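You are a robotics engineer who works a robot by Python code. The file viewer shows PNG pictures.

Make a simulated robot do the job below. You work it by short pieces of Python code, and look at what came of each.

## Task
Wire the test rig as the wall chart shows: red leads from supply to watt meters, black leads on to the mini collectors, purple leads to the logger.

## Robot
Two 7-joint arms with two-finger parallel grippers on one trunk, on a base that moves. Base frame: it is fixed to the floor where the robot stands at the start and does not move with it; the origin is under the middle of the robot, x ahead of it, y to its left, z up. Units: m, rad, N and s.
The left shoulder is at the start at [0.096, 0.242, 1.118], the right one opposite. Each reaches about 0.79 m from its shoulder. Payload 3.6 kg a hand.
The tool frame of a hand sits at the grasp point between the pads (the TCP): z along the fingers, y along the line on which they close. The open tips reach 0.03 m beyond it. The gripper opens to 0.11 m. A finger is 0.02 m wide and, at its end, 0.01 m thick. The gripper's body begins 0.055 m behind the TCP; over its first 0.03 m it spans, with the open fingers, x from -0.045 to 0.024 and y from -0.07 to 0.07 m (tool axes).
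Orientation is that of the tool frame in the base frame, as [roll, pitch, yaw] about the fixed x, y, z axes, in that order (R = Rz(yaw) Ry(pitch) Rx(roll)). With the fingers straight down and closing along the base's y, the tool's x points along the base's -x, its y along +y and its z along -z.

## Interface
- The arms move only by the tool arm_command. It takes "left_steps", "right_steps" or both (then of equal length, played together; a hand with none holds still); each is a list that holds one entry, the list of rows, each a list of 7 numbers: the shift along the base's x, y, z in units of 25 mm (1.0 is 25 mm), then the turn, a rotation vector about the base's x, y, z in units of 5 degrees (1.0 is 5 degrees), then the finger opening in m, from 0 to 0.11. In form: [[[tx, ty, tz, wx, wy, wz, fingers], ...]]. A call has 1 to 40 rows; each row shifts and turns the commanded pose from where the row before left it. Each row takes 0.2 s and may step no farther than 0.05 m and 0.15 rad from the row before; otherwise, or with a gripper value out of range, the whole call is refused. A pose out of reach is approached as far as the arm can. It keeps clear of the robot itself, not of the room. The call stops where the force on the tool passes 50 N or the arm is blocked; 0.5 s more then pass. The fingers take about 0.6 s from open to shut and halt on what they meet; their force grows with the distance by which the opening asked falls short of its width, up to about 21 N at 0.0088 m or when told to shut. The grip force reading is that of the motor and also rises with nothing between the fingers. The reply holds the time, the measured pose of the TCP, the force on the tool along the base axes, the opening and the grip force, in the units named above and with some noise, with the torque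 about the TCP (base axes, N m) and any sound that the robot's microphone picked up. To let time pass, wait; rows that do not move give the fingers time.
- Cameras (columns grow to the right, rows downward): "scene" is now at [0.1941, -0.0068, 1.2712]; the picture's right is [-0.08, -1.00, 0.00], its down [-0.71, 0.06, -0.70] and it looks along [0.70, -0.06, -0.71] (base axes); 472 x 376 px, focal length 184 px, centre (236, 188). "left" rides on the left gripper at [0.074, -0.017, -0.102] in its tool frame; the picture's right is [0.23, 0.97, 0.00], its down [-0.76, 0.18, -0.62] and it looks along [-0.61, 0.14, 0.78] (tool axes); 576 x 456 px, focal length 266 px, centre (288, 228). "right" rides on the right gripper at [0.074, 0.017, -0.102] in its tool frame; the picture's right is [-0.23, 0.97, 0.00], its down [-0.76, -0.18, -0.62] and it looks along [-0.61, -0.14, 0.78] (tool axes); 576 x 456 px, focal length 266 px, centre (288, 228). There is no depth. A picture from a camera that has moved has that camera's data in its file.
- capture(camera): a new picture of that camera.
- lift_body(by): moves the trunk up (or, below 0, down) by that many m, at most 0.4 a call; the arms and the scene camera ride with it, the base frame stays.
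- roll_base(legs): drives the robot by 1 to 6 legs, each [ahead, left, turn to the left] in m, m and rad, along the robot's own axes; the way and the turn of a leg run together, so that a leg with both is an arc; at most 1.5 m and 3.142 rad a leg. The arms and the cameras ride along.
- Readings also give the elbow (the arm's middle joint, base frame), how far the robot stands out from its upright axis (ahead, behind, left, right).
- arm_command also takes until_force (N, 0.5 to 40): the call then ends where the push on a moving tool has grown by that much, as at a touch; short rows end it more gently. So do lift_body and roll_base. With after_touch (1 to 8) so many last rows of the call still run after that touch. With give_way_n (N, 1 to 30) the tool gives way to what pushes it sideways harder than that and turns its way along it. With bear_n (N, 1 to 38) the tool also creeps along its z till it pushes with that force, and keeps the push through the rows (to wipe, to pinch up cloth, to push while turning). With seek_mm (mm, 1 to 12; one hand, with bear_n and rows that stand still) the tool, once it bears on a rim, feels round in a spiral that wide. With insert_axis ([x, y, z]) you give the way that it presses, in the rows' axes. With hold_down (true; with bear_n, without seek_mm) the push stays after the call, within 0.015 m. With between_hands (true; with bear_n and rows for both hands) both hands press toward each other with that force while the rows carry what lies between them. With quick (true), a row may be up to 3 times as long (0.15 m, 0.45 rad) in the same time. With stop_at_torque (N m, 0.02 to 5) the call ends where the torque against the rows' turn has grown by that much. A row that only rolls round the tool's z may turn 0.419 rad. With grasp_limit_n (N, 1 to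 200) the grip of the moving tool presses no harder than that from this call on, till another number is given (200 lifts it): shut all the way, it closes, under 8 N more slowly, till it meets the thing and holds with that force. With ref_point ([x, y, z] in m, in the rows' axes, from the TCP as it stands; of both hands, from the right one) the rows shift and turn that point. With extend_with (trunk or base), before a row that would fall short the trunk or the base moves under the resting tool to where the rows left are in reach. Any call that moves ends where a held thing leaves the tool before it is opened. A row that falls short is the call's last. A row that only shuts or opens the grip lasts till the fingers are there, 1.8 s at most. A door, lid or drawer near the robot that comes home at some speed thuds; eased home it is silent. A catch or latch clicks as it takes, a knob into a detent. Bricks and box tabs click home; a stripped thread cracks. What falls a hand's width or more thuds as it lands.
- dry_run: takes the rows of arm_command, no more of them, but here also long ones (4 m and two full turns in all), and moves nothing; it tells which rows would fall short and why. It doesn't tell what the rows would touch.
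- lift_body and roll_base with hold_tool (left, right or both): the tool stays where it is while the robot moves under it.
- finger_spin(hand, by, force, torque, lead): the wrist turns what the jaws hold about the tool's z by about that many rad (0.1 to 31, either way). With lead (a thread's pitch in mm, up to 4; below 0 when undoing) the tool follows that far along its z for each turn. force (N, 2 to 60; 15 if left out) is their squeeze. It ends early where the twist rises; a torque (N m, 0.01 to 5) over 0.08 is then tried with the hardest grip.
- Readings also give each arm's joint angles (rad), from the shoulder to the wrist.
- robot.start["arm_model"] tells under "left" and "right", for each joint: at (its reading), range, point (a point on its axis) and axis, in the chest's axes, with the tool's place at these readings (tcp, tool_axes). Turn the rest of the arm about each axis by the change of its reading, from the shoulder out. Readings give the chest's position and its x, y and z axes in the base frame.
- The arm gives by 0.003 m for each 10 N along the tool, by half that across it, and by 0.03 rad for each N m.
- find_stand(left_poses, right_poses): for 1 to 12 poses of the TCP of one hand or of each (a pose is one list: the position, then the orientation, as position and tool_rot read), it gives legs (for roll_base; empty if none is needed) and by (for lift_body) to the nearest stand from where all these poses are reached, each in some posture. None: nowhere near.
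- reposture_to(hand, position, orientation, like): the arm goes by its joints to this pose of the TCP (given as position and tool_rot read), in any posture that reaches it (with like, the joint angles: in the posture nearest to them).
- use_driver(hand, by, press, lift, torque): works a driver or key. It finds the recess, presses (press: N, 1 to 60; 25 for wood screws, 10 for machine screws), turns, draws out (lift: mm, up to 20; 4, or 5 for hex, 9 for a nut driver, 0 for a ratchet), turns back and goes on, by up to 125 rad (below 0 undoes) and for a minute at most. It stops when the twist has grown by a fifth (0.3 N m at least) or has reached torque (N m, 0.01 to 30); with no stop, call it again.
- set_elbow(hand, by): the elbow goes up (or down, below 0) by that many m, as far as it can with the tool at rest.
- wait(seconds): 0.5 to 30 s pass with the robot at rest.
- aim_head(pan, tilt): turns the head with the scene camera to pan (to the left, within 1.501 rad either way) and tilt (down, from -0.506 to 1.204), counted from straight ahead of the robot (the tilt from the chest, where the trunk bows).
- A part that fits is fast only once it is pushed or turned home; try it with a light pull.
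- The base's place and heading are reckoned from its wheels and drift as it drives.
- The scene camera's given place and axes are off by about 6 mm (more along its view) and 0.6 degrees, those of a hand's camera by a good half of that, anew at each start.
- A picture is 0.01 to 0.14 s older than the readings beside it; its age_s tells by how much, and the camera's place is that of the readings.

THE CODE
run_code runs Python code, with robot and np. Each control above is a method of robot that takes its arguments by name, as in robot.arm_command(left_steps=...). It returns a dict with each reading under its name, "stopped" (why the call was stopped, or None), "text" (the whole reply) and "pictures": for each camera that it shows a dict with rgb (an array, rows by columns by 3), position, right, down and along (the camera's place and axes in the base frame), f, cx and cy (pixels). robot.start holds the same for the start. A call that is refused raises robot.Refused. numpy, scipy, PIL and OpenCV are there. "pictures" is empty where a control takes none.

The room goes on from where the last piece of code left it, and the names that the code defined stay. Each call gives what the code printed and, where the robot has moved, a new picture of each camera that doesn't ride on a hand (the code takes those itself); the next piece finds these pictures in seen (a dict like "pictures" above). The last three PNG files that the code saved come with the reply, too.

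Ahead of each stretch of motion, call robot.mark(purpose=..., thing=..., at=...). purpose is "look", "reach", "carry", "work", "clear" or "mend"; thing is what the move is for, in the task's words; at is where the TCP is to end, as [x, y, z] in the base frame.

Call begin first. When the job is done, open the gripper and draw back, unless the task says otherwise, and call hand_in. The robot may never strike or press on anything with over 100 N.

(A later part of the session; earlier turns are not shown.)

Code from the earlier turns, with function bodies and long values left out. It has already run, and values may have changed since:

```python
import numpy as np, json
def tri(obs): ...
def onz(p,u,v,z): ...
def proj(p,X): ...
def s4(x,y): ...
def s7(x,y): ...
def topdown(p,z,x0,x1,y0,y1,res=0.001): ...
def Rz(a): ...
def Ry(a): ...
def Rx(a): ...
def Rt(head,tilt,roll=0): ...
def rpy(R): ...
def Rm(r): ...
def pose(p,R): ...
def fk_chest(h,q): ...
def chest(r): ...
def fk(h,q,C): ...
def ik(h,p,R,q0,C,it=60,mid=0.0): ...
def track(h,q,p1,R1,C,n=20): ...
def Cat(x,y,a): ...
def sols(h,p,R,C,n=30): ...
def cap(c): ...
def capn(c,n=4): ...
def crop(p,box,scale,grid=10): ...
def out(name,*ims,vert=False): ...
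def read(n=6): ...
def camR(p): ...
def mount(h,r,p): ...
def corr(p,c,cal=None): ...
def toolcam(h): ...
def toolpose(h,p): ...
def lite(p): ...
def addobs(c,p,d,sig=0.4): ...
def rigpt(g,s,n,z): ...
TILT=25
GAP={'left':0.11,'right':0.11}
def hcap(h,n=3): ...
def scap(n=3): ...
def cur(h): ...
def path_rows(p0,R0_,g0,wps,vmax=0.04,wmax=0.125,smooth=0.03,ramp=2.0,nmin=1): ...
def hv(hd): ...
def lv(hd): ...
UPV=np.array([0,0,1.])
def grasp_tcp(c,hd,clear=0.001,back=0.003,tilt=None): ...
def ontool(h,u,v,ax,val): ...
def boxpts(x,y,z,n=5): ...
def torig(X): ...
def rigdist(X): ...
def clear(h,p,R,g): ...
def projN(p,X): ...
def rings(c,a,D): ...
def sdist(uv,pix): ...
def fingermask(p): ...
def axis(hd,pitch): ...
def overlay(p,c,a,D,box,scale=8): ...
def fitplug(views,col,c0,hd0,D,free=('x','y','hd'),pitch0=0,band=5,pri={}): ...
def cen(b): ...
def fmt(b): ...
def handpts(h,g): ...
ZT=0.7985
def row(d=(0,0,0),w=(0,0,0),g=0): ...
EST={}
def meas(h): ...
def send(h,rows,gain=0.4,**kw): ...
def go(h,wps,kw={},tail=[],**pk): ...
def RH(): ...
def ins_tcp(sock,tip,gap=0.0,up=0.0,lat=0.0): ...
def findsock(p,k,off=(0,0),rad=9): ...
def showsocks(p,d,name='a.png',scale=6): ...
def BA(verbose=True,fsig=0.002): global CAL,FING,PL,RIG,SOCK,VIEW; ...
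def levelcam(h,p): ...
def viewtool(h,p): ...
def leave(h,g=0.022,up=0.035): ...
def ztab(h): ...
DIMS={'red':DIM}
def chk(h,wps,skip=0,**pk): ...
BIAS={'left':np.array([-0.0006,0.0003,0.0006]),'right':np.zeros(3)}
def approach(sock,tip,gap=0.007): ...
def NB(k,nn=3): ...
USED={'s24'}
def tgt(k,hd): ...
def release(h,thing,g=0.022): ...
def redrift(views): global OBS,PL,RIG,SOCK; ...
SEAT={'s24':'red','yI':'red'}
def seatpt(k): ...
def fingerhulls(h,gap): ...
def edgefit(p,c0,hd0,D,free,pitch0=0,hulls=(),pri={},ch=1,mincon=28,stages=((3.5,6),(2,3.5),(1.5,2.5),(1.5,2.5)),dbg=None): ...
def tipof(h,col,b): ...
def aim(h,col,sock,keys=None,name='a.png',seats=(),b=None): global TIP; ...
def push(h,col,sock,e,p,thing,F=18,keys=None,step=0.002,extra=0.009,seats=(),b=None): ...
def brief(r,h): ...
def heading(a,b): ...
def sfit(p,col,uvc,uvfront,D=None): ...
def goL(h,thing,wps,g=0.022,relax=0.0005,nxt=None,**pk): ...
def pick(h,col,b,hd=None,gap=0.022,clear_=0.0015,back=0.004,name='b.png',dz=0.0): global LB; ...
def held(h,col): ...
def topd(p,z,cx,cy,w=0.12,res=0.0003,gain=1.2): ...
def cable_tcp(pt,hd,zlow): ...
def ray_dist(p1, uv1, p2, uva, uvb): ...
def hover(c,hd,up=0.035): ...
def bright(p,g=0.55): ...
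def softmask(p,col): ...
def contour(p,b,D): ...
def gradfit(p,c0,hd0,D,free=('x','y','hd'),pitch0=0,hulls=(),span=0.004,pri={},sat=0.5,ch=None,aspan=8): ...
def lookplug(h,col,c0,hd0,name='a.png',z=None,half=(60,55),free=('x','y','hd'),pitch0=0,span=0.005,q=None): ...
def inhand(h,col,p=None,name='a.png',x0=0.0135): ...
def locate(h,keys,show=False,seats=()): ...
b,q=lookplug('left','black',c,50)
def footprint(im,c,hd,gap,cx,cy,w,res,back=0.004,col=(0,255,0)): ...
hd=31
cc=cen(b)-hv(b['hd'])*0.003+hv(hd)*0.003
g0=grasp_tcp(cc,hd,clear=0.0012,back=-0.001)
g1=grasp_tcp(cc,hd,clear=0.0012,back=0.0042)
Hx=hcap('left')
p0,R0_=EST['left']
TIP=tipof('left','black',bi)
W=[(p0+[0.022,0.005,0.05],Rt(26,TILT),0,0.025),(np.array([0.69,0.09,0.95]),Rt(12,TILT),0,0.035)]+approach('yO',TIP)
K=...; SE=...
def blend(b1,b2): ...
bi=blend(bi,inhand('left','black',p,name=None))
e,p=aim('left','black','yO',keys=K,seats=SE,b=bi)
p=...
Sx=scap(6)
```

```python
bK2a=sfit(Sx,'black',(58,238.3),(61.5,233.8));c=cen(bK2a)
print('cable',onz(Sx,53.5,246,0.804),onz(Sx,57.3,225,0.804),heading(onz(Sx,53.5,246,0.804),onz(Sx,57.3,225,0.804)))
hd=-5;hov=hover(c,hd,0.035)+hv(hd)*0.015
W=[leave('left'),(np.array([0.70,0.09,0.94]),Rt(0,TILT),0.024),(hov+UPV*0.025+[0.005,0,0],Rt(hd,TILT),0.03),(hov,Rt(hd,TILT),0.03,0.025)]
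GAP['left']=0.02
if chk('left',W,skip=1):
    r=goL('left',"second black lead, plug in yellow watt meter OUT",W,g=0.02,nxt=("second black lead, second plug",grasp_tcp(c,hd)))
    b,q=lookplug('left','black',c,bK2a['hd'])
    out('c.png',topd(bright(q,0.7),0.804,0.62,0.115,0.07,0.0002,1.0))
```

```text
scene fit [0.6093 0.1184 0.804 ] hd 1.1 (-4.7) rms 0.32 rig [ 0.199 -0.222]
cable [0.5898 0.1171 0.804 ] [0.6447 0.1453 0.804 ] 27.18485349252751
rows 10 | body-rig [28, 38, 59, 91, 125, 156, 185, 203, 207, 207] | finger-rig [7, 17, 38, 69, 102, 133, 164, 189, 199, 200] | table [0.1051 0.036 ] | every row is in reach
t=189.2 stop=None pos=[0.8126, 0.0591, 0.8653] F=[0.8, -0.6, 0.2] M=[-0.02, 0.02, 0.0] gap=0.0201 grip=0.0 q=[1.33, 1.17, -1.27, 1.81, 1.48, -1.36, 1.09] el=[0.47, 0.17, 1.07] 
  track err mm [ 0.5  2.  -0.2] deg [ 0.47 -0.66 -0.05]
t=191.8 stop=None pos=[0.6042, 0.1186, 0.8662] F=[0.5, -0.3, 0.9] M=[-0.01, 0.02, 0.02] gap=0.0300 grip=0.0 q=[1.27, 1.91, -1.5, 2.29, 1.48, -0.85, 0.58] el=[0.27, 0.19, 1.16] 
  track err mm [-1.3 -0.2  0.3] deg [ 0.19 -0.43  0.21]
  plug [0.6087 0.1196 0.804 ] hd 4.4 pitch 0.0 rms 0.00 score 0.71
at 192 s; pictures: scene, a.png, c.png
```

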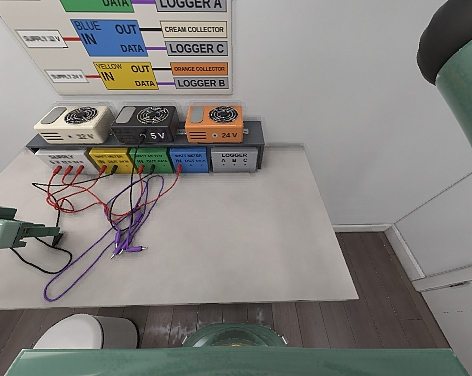

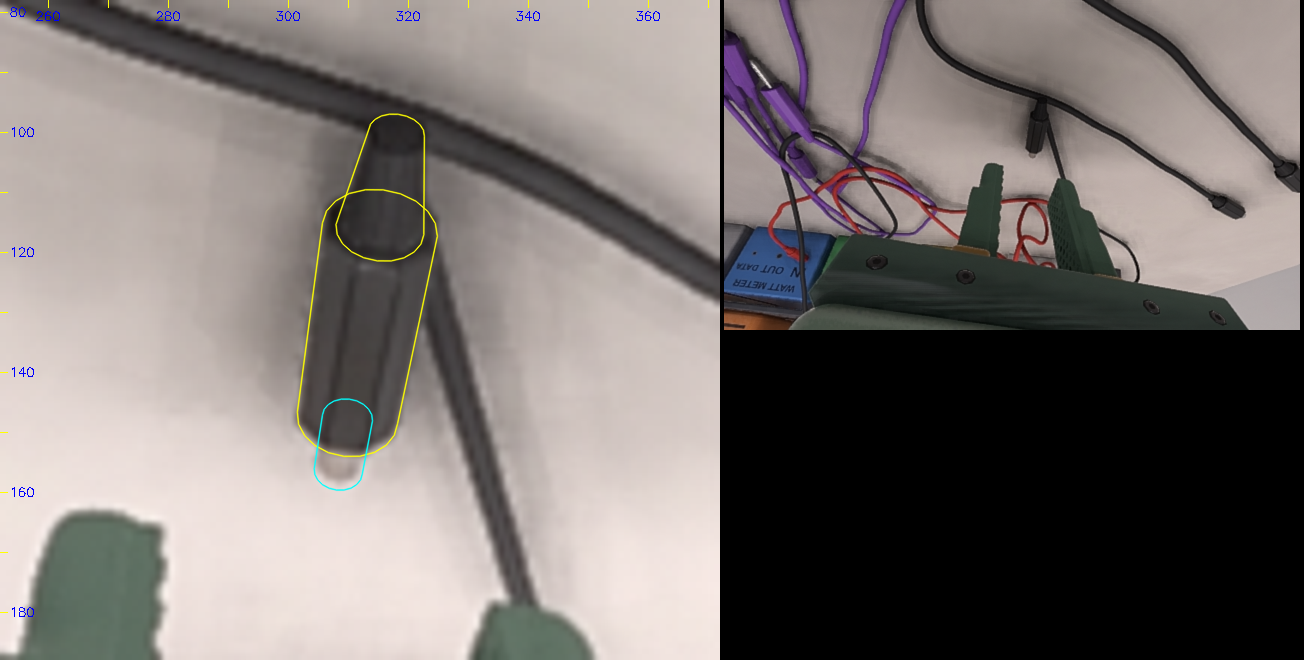

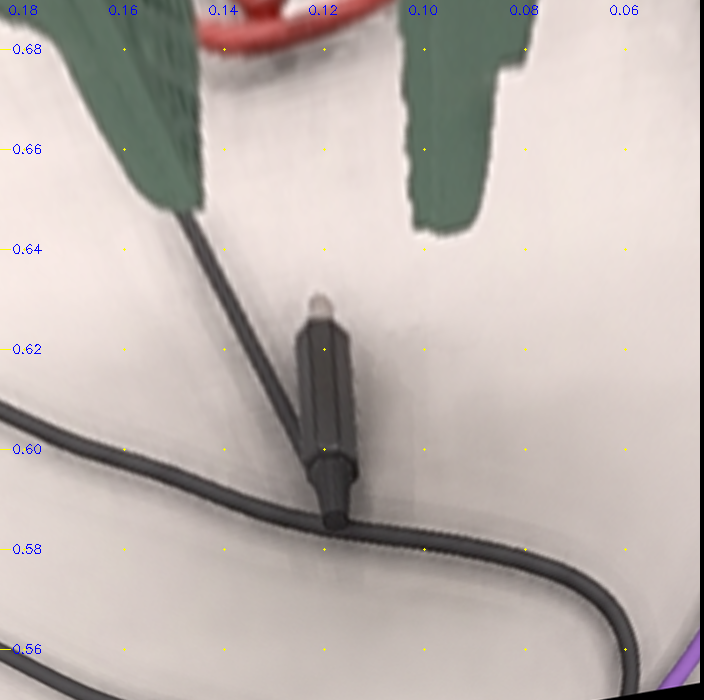

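```python
import inspect
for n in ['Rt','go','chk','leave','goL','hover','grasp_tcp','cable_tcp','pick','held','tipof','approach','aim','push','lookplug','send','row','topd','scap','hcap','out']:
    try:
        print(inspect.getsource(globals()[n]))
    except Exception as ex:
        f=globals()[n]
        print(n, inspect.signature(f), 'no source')
print(SOCK); print(USED); print(SEAT); print(DIMS); print(BIAS); print(EST['left'])
```

```text
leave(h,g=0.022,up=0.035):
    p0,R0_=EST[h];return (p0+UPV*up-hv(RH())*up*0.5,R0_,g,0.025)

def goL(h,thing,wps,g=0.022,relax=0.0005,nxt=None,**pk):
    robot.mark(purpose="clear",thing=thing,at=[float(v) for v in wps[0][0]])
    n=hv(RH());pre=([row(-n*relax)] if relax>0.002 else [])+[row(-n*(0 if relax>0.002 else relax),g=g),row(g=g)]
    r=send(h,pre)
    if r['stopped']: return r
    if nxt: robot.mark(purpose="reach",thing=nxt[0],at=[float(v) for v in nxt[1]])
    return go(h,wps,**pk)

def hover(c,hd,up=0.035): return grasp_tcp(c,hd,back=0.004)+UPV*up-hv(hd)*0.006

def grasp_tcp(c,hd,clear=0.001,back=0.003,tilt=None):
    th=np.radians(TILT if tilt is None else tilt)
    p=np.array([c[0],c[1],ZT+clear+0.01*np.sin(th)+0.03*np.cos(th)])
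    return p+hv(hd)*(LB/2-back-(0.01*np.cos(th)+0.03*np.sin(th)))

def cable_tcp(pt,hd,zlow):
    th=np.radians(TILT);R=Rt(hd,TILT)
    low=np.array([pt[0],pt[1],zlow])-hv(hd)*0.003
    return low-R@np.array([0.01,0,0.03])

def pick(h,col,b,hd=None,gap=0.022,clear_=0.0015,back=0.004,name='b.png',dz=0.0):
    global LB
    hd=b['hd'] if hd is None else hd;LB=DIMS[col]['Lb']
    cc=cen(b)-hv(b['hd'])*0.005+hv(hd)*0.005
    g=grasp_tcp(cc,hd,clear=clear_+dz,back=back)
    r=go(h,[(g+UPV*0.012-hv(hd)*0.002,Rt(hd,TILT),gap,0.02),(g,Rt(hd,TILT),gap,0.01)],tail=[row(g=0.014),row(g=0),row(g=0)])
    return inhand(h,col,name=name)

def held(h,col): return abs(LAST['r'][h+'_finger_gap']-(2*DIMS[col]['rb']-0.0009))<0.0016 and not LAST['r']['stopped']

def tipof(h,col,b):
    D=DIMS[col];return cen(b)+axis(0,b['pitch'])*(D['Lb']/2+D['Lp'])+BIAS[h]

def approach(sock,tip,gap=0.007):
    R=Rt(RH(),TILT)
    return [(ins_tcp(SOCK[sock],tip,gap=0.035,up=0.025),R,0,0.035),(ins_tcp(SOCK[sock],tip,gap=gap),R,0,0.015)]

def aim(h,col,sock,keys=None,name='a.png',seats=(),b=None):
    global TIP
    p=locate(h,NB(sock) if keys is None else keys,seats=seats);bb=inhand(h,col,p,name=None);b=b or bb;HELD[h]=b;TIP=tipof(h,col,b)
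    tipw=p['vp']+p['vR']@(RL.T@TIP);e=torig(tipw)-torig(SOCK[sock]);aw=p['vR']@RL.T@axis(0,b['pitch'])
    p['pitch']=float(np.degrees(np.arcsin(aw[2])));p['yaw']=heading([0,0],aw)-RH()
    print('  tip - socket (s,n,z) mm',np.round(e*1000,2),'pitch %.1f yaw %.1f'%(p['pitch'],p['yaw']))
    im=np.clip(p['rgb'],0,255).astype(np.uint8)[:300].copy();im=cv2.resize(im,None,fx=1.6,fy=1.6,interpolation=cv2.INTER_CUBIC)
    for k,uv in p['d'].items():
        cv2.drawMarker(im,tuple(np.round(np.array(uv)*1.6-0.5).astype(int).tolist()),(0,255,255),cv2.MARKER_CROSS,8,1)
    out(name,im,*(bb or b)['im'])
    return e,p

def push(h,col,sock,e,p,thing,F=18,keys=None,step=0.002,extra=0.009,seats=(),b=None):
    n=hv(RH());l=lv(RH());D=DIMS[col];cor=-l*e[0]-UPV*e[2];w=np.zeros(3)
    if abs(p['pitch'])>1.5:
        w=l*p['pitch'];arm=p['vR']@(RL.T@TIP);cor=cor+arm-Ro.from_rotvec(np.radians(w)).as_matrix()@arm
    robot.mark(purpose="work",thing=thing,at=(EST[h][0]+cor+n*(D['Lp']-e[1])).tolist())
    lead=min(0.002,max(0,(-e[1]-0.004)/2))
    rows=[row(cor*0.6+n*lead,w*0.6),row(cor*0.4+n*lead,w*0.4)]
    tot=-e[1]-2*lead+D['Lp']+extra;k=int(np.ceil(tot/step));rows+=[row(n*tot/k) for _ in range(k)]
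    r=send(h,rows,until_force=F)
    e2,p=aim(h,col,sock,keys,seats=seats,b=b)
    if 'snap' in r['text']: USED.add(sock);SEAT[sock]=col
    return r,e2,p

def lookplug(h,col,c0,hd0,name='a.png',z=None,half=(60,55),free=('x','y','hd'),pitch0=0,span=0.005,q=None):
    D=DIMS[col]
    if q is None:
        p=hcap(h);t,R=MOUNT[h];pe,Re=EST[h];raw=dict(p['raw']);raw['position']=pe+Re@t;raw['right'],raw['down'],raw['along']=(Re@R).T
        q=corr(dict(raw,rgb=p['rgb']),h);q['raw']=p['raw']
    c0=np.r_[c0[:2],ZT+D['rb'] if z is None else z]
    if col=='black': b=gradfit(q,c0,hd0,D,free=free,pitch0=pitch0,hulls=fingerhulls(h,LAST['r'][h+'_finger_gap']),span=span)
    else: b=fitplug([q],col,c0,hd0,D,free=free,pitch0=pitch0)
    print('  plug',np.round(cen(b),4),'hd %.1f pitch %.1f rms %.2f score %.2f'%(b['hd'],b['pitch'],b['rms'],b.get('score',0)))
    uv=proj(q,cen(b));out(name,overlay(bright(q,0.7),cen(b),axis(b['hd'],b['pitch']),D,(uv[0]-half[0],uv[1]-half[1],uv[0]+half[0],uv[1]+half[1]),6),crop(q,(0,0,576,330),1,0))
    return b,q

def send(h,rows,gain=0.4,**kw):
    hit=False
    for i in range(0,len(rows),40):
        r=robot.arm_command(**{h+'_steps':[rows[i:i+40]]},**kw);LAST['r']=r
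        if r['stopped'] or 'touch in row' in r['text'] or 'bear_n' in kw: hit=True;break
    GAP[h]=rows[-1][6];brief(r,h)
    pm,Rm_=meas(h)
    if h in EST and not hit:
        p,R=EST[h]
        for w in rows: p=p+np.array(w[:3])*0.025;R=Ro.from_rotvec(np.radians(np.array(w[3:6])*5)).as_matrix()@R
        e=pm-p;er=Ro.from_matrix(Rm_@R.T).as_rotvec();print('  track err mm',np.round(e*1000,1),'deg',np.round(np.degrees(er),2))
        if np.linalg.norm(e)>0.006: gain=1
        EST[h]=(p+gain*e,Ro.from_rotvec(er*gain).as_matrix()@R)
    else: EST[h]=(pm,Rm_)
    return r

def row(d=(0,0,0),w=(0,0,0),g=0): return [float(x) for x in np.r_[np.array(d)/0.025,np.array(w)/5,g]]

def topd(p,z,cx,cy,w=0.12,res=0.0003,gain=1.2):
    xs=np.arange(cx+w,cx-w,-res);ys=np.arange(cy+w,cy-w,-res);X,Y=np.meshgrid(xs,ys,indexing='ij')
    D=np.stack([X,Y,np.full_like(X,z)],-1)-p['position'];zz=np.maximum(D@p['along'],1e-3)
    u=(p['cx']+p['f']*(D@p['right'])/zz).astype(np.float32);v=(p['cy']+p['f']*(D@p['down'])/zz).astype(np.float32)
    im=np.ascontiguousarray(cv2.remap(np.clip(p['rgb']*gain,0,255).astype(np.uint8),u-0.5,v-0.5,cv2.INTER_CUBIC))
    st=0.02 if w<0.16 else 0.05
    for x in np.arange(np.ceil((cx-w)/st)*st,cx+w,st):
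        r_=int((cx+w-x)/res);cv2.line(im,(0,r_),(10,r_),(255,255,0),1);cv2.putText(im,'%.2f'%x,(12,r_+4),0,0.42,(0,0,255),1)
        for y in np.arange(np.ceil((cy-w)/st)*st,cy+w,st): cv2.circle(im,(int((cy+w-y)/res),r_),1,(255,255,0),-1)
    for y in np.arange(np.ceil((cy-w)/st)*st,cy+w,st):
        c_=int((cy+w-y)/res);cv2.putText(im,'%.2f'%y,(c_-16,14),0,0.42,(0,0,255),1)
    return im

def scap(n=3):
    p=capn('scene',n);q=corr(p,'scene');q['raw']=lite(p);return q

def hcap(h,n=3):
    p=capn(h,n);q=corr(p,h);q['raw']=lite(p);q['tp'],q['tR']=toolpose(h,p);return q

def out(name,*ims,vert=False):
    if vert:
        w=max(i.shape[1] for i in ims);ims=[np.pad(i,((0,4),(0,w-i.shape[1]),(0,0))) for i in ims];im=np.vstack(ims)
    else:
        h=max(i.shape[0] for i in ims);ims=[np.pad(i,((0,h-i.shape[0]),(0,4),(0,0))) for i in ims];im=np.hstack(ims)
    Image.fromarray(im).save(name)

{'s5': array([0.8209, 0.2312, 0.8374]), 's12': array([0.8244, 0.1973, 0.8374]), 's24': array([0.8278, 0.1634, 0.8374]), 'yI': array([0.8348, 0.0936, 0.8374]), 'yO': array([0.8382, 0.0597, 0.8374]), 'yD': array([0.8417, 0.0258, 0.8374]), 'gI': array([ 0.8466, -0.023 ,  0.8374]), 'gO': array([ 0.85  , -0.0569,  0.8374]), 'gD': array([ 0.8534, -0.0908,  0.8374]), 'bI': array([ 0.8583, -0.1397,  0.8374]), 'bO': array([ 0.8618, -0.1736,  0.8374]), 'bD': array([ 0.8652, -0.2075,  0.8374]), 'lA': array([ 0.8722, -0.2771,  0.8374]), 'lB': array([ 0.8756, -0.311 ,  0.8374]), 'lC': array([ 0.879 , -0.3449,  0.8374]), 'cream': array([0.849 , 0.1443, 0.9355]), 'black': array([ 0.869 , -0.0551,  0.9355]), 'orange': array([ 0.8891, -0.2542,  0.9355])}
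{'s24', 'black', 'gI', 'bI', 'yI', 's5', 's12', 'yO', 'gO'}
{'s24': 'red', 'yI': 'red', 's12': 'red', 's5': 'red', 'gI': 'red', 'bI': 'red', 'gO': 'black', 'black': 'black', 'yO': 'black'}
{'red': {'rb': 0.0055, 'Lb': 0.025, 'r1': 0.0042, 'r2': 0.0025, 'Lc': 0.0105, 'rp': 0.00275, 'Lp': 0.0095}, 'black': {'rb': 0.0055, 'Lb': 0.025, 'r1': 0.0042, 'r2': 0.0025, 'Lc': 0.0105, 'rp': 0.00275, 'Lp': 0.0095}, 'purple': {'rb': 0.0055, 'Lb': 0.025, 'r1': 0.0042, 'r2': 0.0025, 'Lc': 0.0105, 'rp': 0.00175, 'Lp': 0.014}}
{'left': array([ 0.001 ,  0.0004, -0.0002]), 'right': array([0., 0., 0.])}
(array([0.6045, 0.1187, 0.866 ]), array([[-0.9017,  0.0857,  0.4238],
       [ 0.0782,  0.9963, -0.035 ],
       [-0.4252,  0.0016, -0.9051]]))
at 192 s; pictures: none, as the robot has not moved
```

```python
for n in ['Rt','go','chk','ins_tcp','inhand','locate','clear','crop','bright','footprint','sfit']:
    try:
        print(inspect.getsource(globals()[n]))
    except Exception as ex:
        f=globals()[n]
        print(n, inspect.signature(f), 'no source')
S=scap(8);H=hcap('left',6)
out('a.png',crop(S,(0,0,472,376),2.5))
out('b.png',crop(H,(0,0,576,456),2))
out('c.png',topd(S,0.802,0.66,0.02,0.28,0.0005,1.3))
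```

```text
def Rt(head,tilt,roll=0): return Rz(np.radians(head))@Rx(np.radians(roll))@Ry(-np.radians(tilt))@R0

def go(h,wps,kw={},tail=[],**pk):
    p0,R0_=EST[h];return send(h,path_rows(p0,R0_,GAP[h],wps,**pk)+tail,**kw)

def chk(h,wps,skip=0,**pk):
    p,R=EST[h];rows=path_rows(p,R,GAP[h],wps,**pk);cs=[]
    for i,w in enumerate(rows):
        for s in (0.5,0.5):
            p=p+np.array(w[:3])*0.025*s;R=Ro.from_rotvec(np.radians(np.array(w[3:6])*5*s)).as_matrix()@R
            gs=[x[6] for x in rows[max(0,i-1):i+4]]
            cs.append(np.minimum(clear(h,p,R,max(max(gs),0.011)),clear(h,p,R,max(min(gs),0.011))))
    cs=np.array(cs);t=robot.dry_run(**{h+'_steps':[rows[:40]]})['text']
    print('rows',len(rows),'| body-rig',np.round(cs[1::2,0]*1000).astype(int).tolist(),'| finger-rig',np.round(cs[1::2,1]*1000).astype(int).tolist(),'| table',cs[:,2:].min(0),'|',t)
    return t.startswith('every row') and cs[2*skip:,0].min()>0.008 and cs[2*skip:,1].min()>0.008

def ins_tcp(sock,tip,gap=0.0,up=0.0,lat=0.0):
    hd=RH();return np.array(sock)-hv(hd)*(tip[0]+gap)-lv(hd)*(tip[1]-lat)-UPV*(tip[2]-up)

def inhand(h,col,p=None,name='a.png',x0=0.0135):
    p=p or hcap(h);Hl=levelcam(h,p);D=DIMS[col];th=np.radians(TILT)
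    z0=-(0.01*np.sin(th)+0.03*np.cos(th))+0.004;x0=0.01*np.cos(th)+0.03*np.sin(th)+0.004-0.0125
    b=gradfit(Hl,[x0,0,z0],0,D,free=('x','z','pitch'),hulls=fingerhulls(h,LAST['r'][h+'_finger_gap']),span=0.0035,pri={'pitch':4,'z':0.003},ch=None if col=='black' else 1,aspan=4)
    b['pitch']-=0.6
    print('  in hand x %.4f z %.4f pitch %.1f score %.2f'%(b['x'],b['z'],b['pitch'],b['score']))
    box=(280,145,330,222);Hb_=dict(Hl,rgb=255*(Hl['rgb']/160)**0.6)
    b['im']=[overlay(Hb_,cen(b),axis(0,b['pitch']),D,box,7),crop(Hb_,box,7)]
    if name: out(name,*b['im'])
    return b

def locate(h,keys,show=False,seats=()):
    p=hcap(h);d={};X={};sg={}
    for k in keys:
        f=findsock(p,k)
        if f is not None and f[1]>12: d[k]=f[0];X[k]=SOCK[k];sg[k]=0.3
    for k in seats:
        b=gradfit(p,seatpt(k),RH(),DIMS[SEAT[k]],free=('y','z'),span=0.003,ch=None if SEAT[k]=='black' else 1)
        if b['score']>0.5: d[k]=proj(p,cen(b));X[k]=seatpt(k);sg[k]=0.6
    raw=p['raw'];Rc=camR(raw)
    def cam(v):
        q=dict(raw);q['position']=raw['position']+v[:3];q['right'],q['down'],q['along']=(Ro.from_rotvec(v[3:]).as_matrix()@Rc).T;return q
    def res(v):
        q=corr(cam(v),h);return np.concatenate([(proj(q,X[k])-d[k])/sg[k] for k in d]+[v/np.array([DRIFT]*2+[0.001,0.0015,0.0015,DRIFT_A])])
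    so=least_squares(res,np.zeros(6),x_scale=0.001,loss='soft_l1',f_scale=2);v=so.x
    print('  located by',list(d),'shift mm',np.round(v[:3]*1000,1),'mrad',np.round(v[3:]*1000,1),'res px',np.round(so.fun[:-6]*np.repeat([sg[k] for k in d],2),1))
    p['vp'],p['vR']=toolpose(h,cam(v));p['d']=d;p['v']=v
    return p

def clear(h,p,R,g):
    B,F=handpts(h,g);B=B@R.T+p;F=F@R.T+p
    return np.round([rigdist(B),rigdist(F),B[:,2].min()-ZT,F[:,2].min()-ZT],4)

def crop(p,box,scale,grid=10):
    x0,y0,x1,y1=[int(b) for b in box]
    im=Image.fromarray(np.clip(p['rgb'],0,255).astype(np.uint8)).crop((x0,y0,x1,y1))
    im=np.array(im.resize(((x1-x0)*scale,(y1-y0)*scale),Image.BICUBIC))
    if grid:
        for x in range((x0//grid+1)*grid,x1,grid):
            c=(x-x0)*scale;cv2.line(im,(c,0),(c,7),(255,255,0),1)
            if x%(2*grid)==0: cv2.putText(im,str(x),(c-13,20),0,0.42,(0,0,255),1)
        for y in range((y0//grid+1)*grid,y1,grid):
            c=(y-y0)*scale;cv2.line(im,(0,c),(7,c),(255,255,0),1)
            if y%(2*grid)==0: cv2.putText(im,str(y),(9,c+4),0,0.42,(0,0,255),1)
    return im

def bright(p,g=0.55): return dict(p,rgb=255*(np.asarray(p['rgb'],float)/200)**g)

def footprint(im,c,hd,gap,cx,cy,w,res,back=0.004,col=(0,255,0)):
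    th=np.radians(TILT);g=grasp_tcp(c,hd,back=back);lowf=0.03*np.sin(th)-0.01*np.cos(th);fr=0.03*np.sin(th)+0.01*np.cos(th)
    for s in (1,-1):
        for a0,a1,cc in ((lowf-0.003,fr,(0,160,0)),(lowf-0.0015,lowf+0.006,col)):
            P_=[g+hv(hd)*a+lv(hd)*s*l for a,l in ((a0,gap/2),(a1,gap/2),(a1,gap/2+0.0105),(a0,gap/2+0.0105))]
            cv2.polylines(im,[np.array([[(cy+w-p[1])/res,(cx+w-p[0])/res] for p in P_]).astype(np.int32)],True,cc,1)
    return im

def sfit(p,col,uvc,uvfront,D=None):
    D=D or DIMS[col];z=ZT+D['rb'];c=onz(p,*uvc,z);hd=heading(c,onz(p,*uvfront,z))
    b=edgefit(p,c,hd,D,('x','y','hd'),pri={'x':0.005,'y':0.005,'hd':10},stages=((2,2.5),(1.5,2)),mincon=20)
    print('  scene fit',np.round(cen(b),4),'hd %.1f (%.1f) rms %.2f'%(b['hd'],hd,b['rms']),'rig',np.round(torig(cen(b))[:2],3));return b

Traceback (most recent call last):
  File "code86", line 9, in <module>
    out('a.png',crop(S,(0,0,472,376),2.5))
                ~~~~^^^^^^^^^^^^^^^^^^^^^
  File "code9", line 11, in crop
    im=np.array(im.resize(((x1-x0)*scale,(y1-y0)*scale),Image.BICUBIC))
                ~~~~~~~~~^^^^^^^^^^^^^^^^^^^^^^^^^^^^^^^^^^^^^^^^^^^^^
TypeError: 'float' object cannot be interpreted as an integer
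at 192 s; pictures: none, as the robot has not moved
```

```python
out('a.png',crop(S,(0,0,472,376),3))
out('b.png',crop(bright(H,0.7),(0,0,576,456),2))
out('c.png',topd(S,0.802,0.66,0.02,0.28,0.0005,1.3))
```

```text
at 192 s; pictures: a.png, b.png, c.png
```

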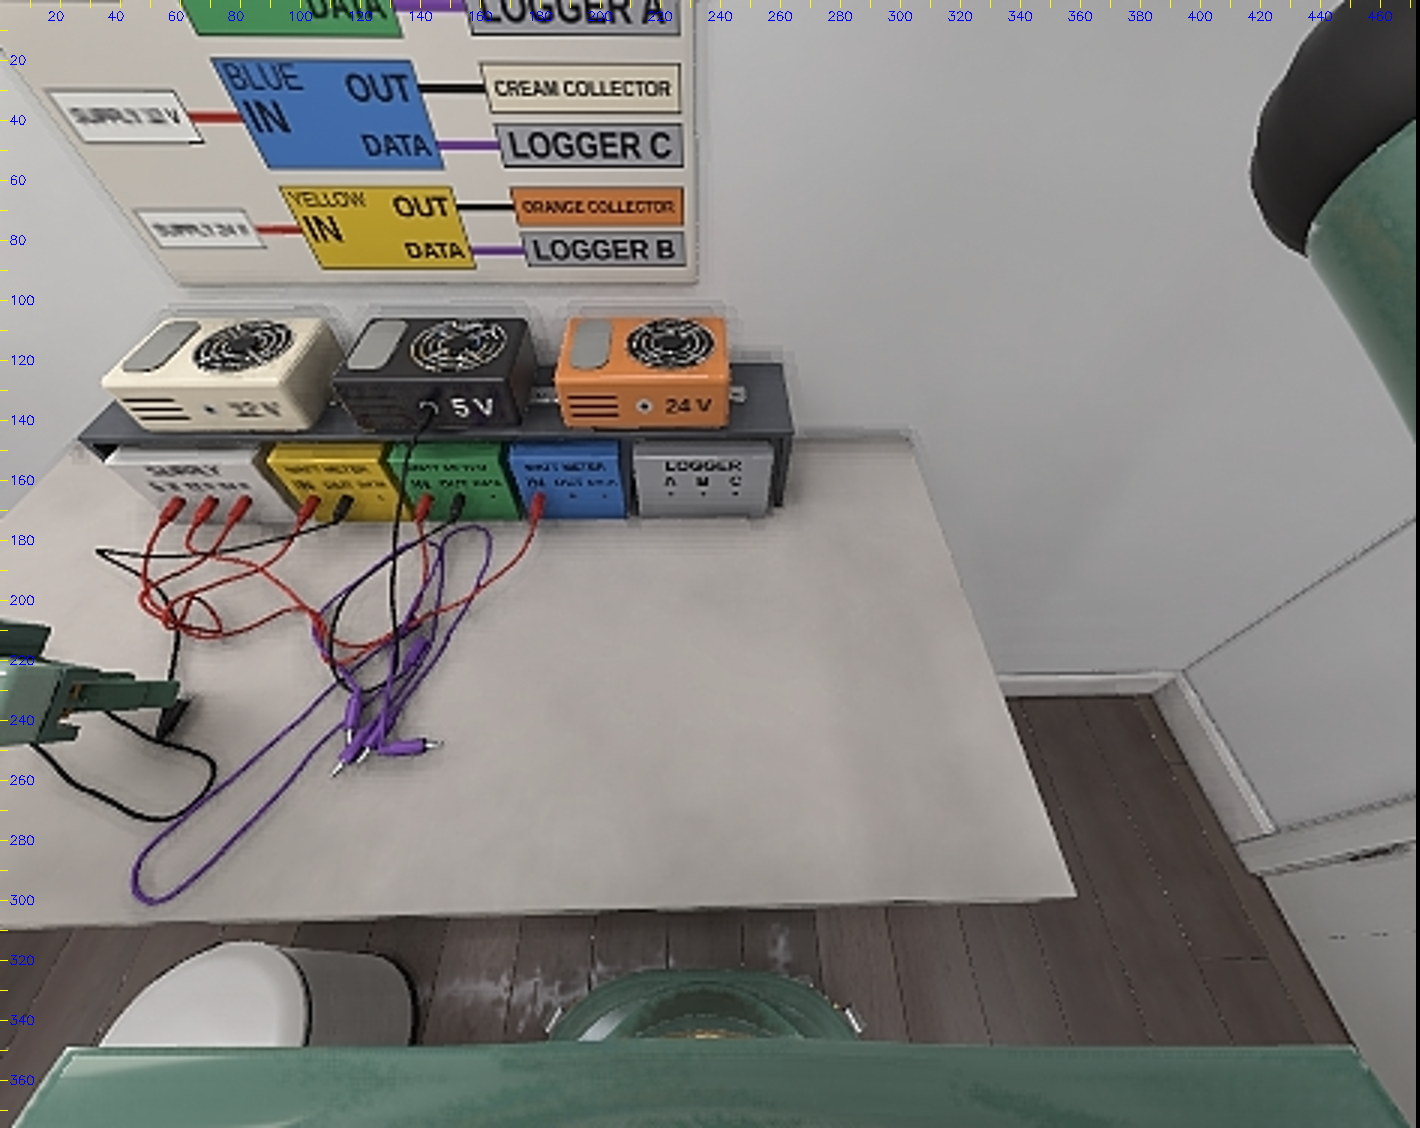

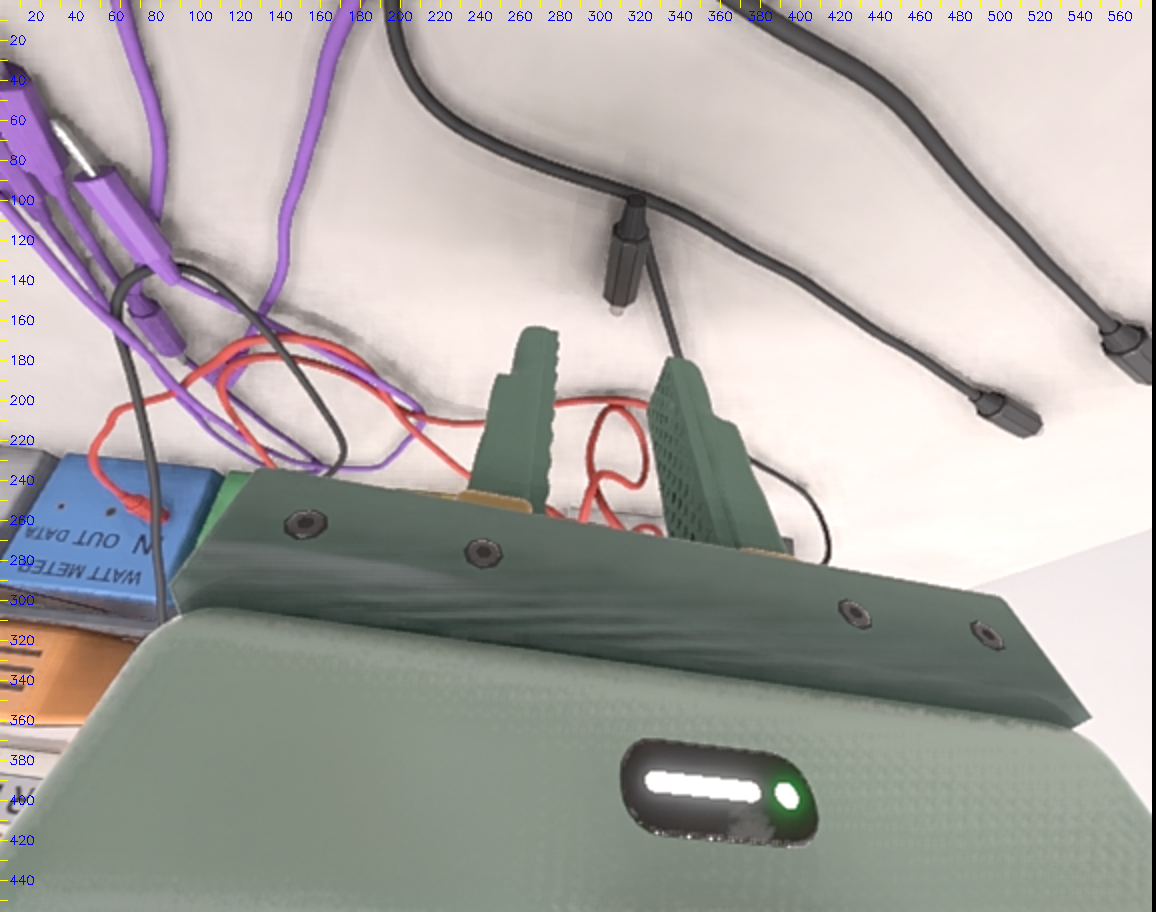

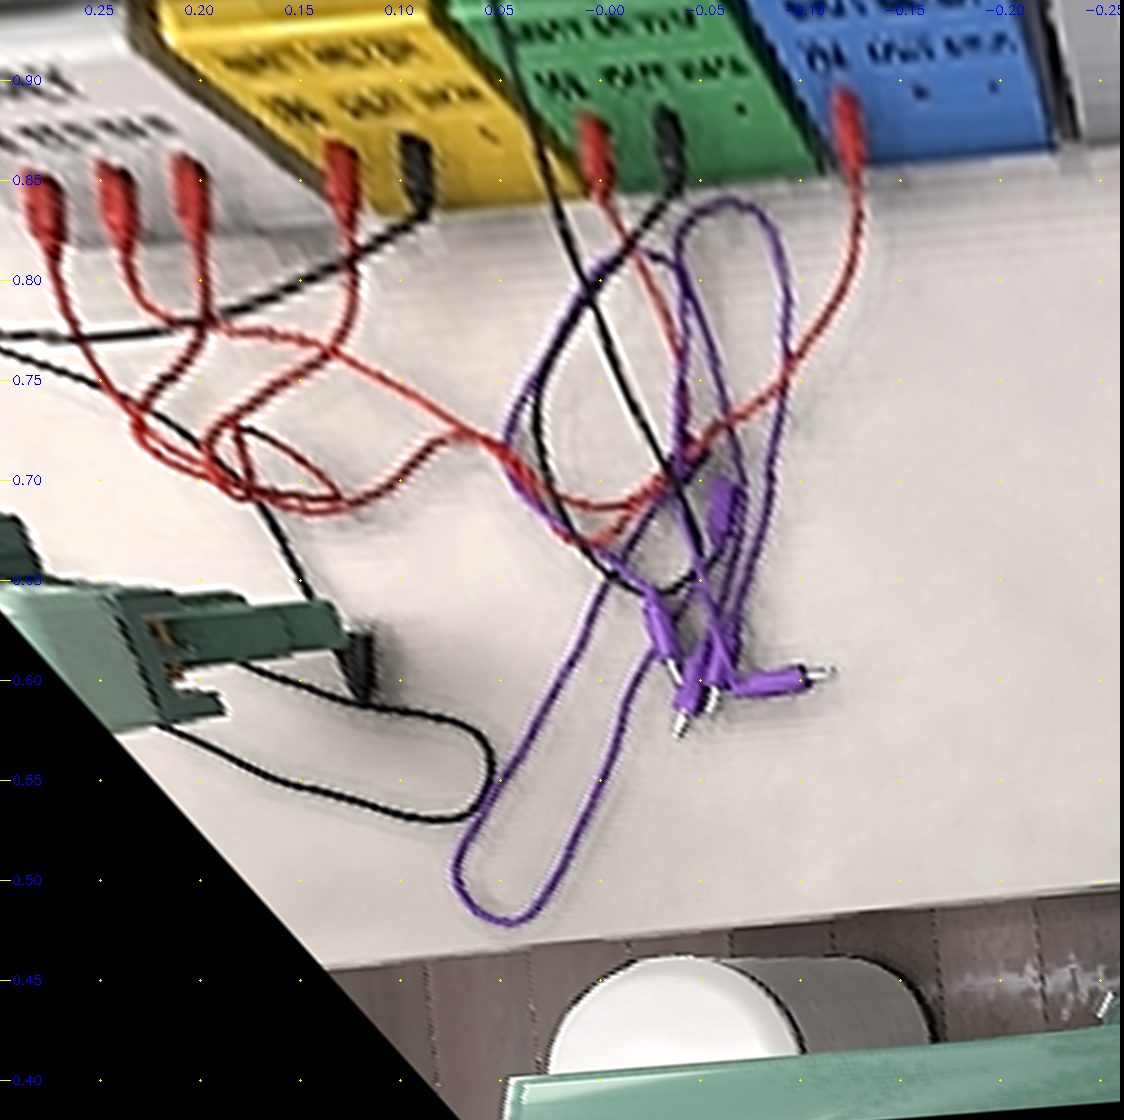

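```python
b,q=lookplug('left','black',np.array([0.6087,0.1196]),4)
im=topd(bright(q,0.7),0.801,0.615,0.12,0.06,0.00015,1.0)
im2=topd(bright(q,0.7),0.804,0.615,0.12,0.06,0.00015,1.0)
out('b.png',im,im2)
for uv in [(324,128),(330,148),(338,176)]:
    print(uv,np.round(onz(q,*uv,0.8),4),np.round(onz(q,*uv,0.803),4))
```

```text
plug [0.6087 0.1196 0.804 ] hd 4.3 pitch 0.0 rms 0.00 score 0.71
(324, 128) [0.6069 0.1262 0.8   ] [0.6042 0.1257 0.803 ]
(330, 148) [0.6224 0.1342 0.8   ] [0.6194 0.1335 0.803 ]
(338, 176) [0.6495 0.1479 0.8   ] [0.6459 0.1468 0.803 ]
at 192 s; pictures: a.png, b.png
```

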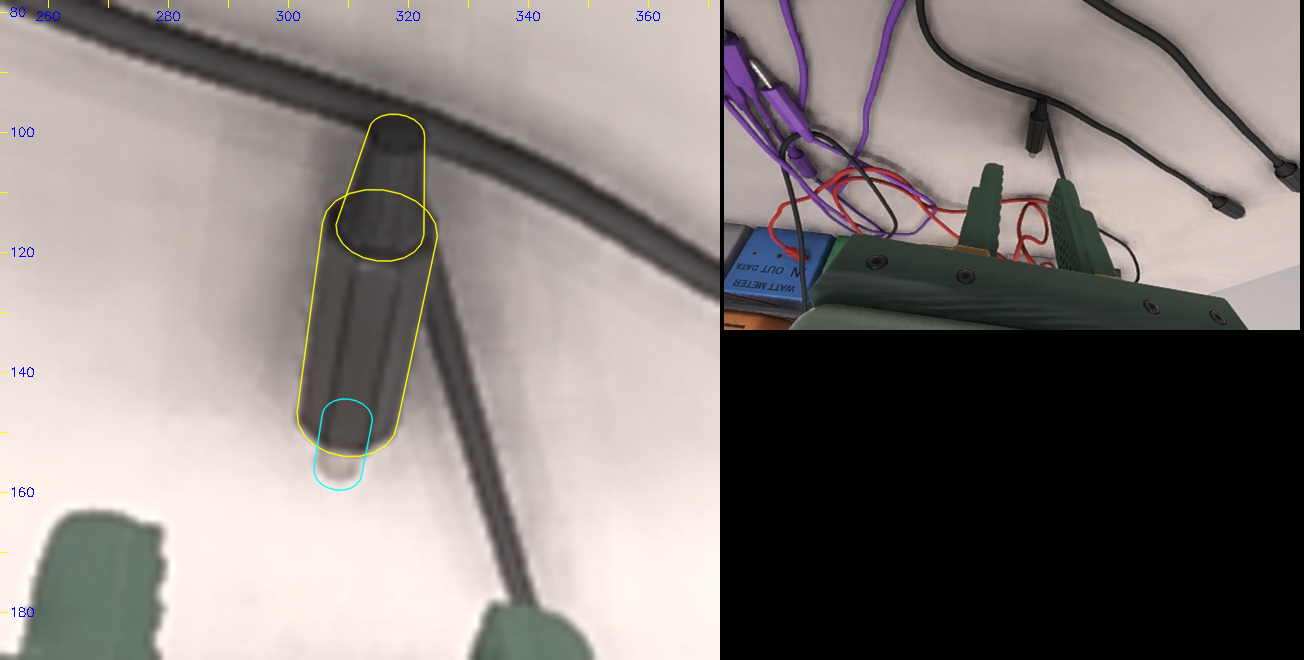

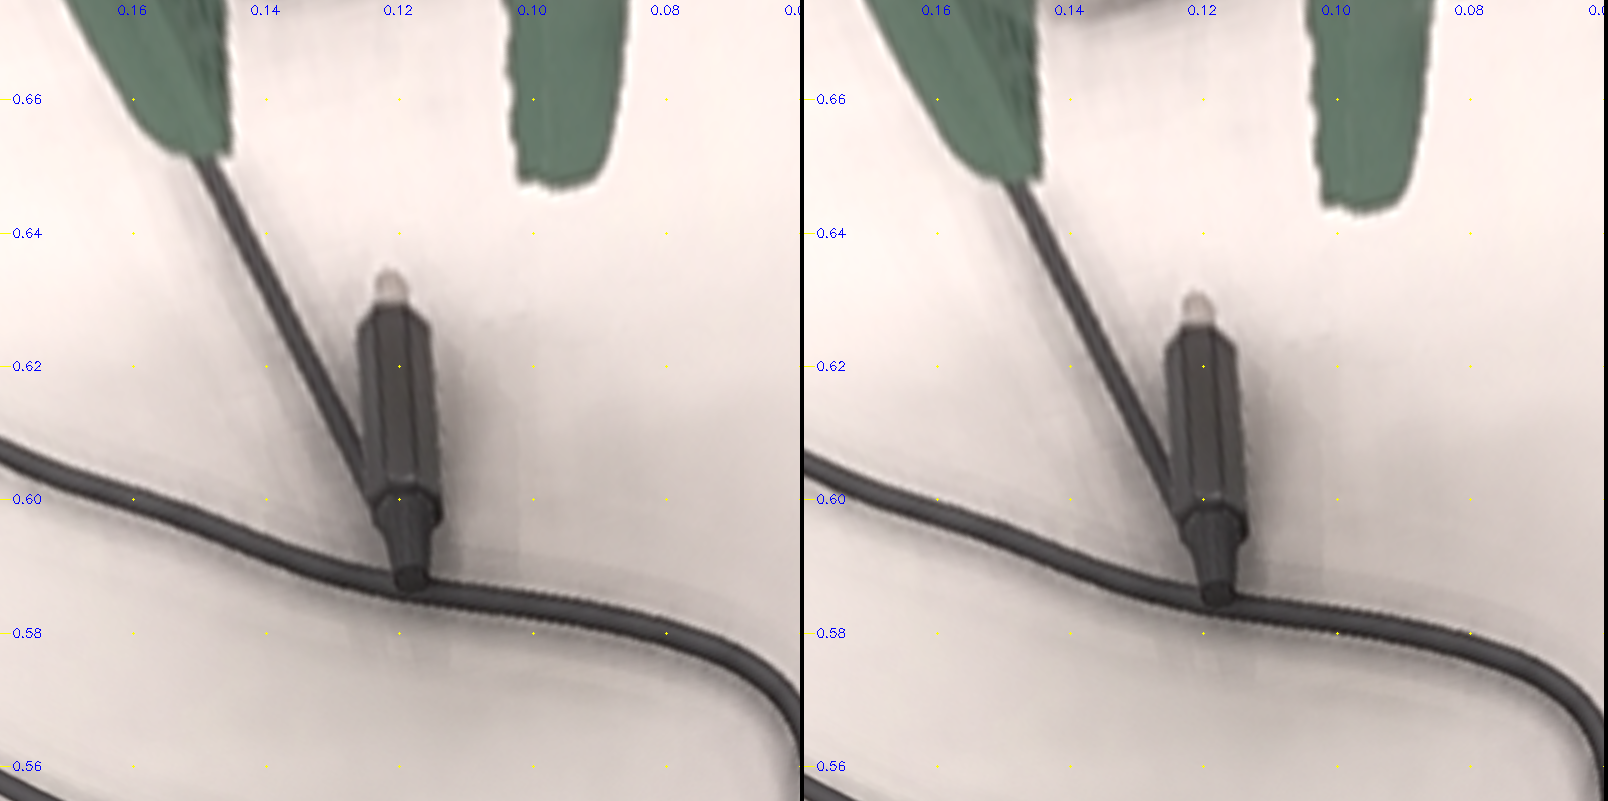

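```python
def lf(L,hd,gap,s=1,z=ZT+0.0017):
    R=Rt(hd,TILT);return (np.array([L[0],L[1],z])-R@np.array([0.01,s*gap/2,0.03]),R,gap)
P=np.array([0.594,0.1185]);L0=np.array([0.6268,0.1248])
def rot2(v,a): a=np.radians(a);return np.array([np.cos(a)*v[0]-np.sin(a)*v[1],np.sin(a)*v[0]+np.cos(a)*v[1]])
W=[lf(L0,0,0.026,z=ZT+0.014)+(0.015,),lf(L0,0,0.026)+(0.008,),lf(L0,0,0.026)+(0.008,)]
W2=[lf(P+rot2(L0-P,a)*f,0+a*0.85,0.026)+(0.008,) for a,f in ((-10,0.985),(-20,0.97),(-30,0.96),(-42,0.96))]
print(chk('left',W+W2))
robot.mark(purpose="reach",thing="black lead plug",at=W2[-1][0].tolist())
r=go('left',W)
r=go('left',W2)
H=hcap('left',4)
out('a.png',topd(bright(H,0.7),0.804,0.61,0.115,0.06,0.00015,1.0),crop(bright(H,0.7),(188,60,428,260),4))
```

```text
rows 11 | body-rig [206, 199, 192, 188, 187, 186, 185, 185, 186, 186, 186] | finger-rig [199, 193, 187, 185, 185, 184, 185, 186, 189, 191, 191] | table [0.0708 0.0017] | every row is in reach
True
t=193.6 stop=None pos=[0.6249, 0.1123, 0.8321] F=[0.1, -0.7, -0.7] M=[0.01, -0.02, -0.01] gap=0.0261 grip=0.1 q=[1.24, 1.78, -1.55, 2.24, 1.27, -0.84, 0.83] el=[0.3, 0.19, 1.14] 
  track err mm [ 1.1 -0.1  0.7] deg [-0.   -0.2  -0.05]
t=195.5 stop=None pos=[0.611, 0.0932, 0.8318] F=[0.1, -0.7, -0.8] M=[-0.03, 0.0, 0.02] gap=0.0261 grip=0.0 q=[1.23, 1.81, -1.52, 2.16, 1.8, -0.78, -0.23] el=[0.3, 0.19, 1.14] 
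  track err mm [ 0.4 -0.1 -0.1] deg [-0.23 -0.16 -0.02]
at 196 s; pictures: scene, a.png
```

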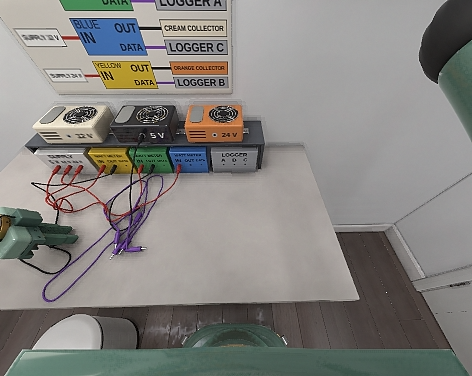

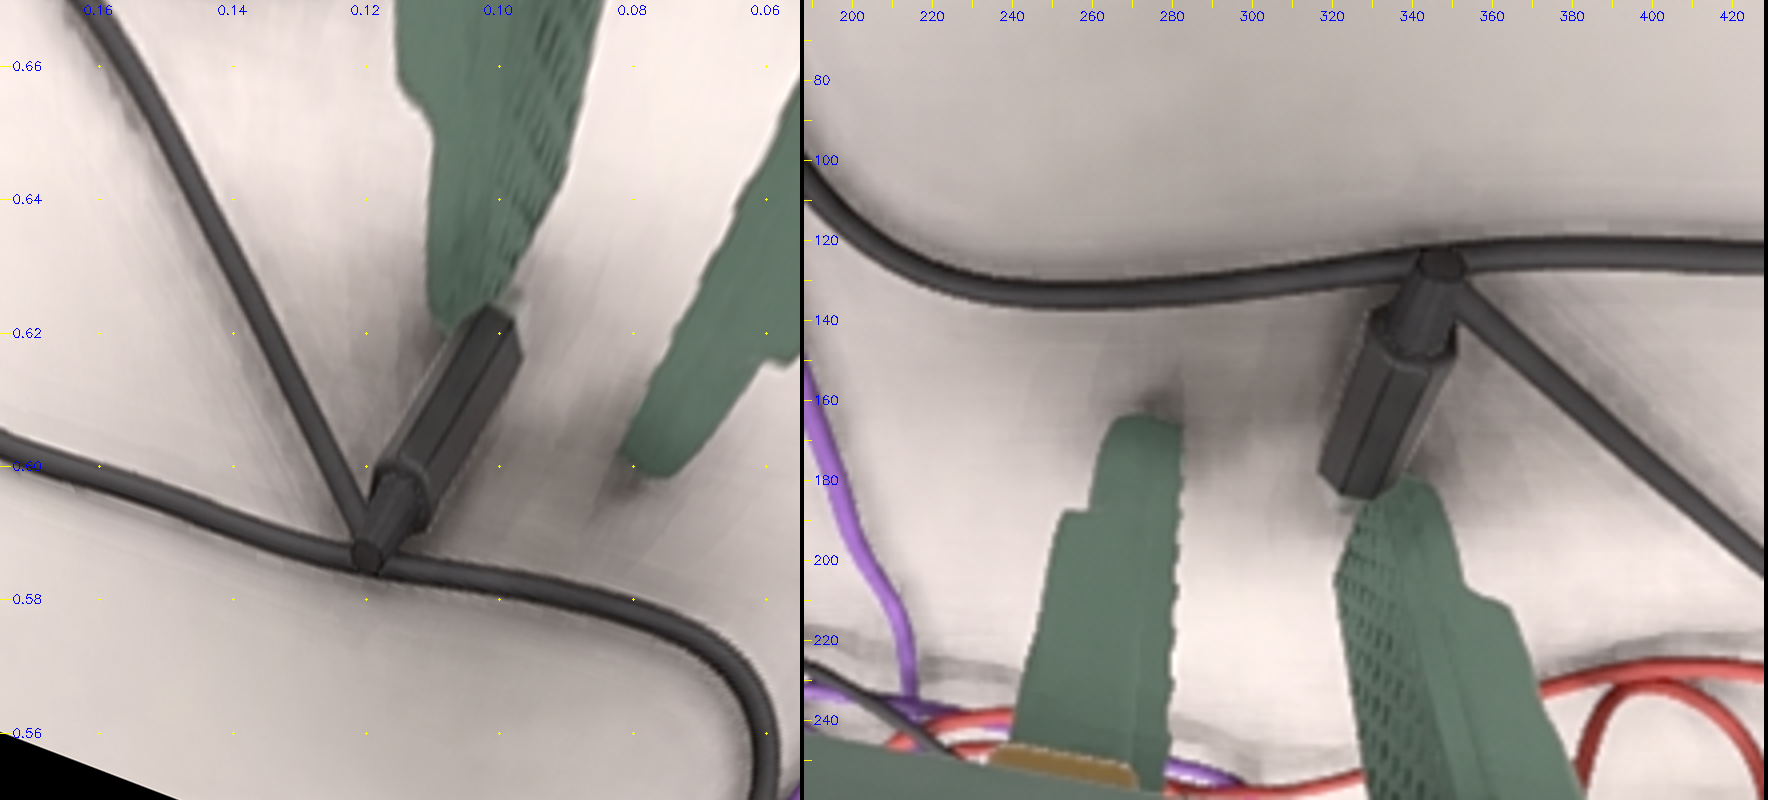

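```python
b,q=lookplug('left','black',np.array([0.6062,0.1072]),-32)
im=topd(bright(q,0.7),0.8,0.61,0.115,0.06,0.00015,1.0)
LB=0.025
footprint(im,cen(b),b['hd'],0.016,0.61,0.115,0.06,0.00015,back=0.003)
out('b.png',im)
```

```text
plug [0.6054 0.1086 0.804 ] hd -30.6 pitch 0.0 rms 0.00 score 0.60
at 196 s; pictures: a.png, b.png
```

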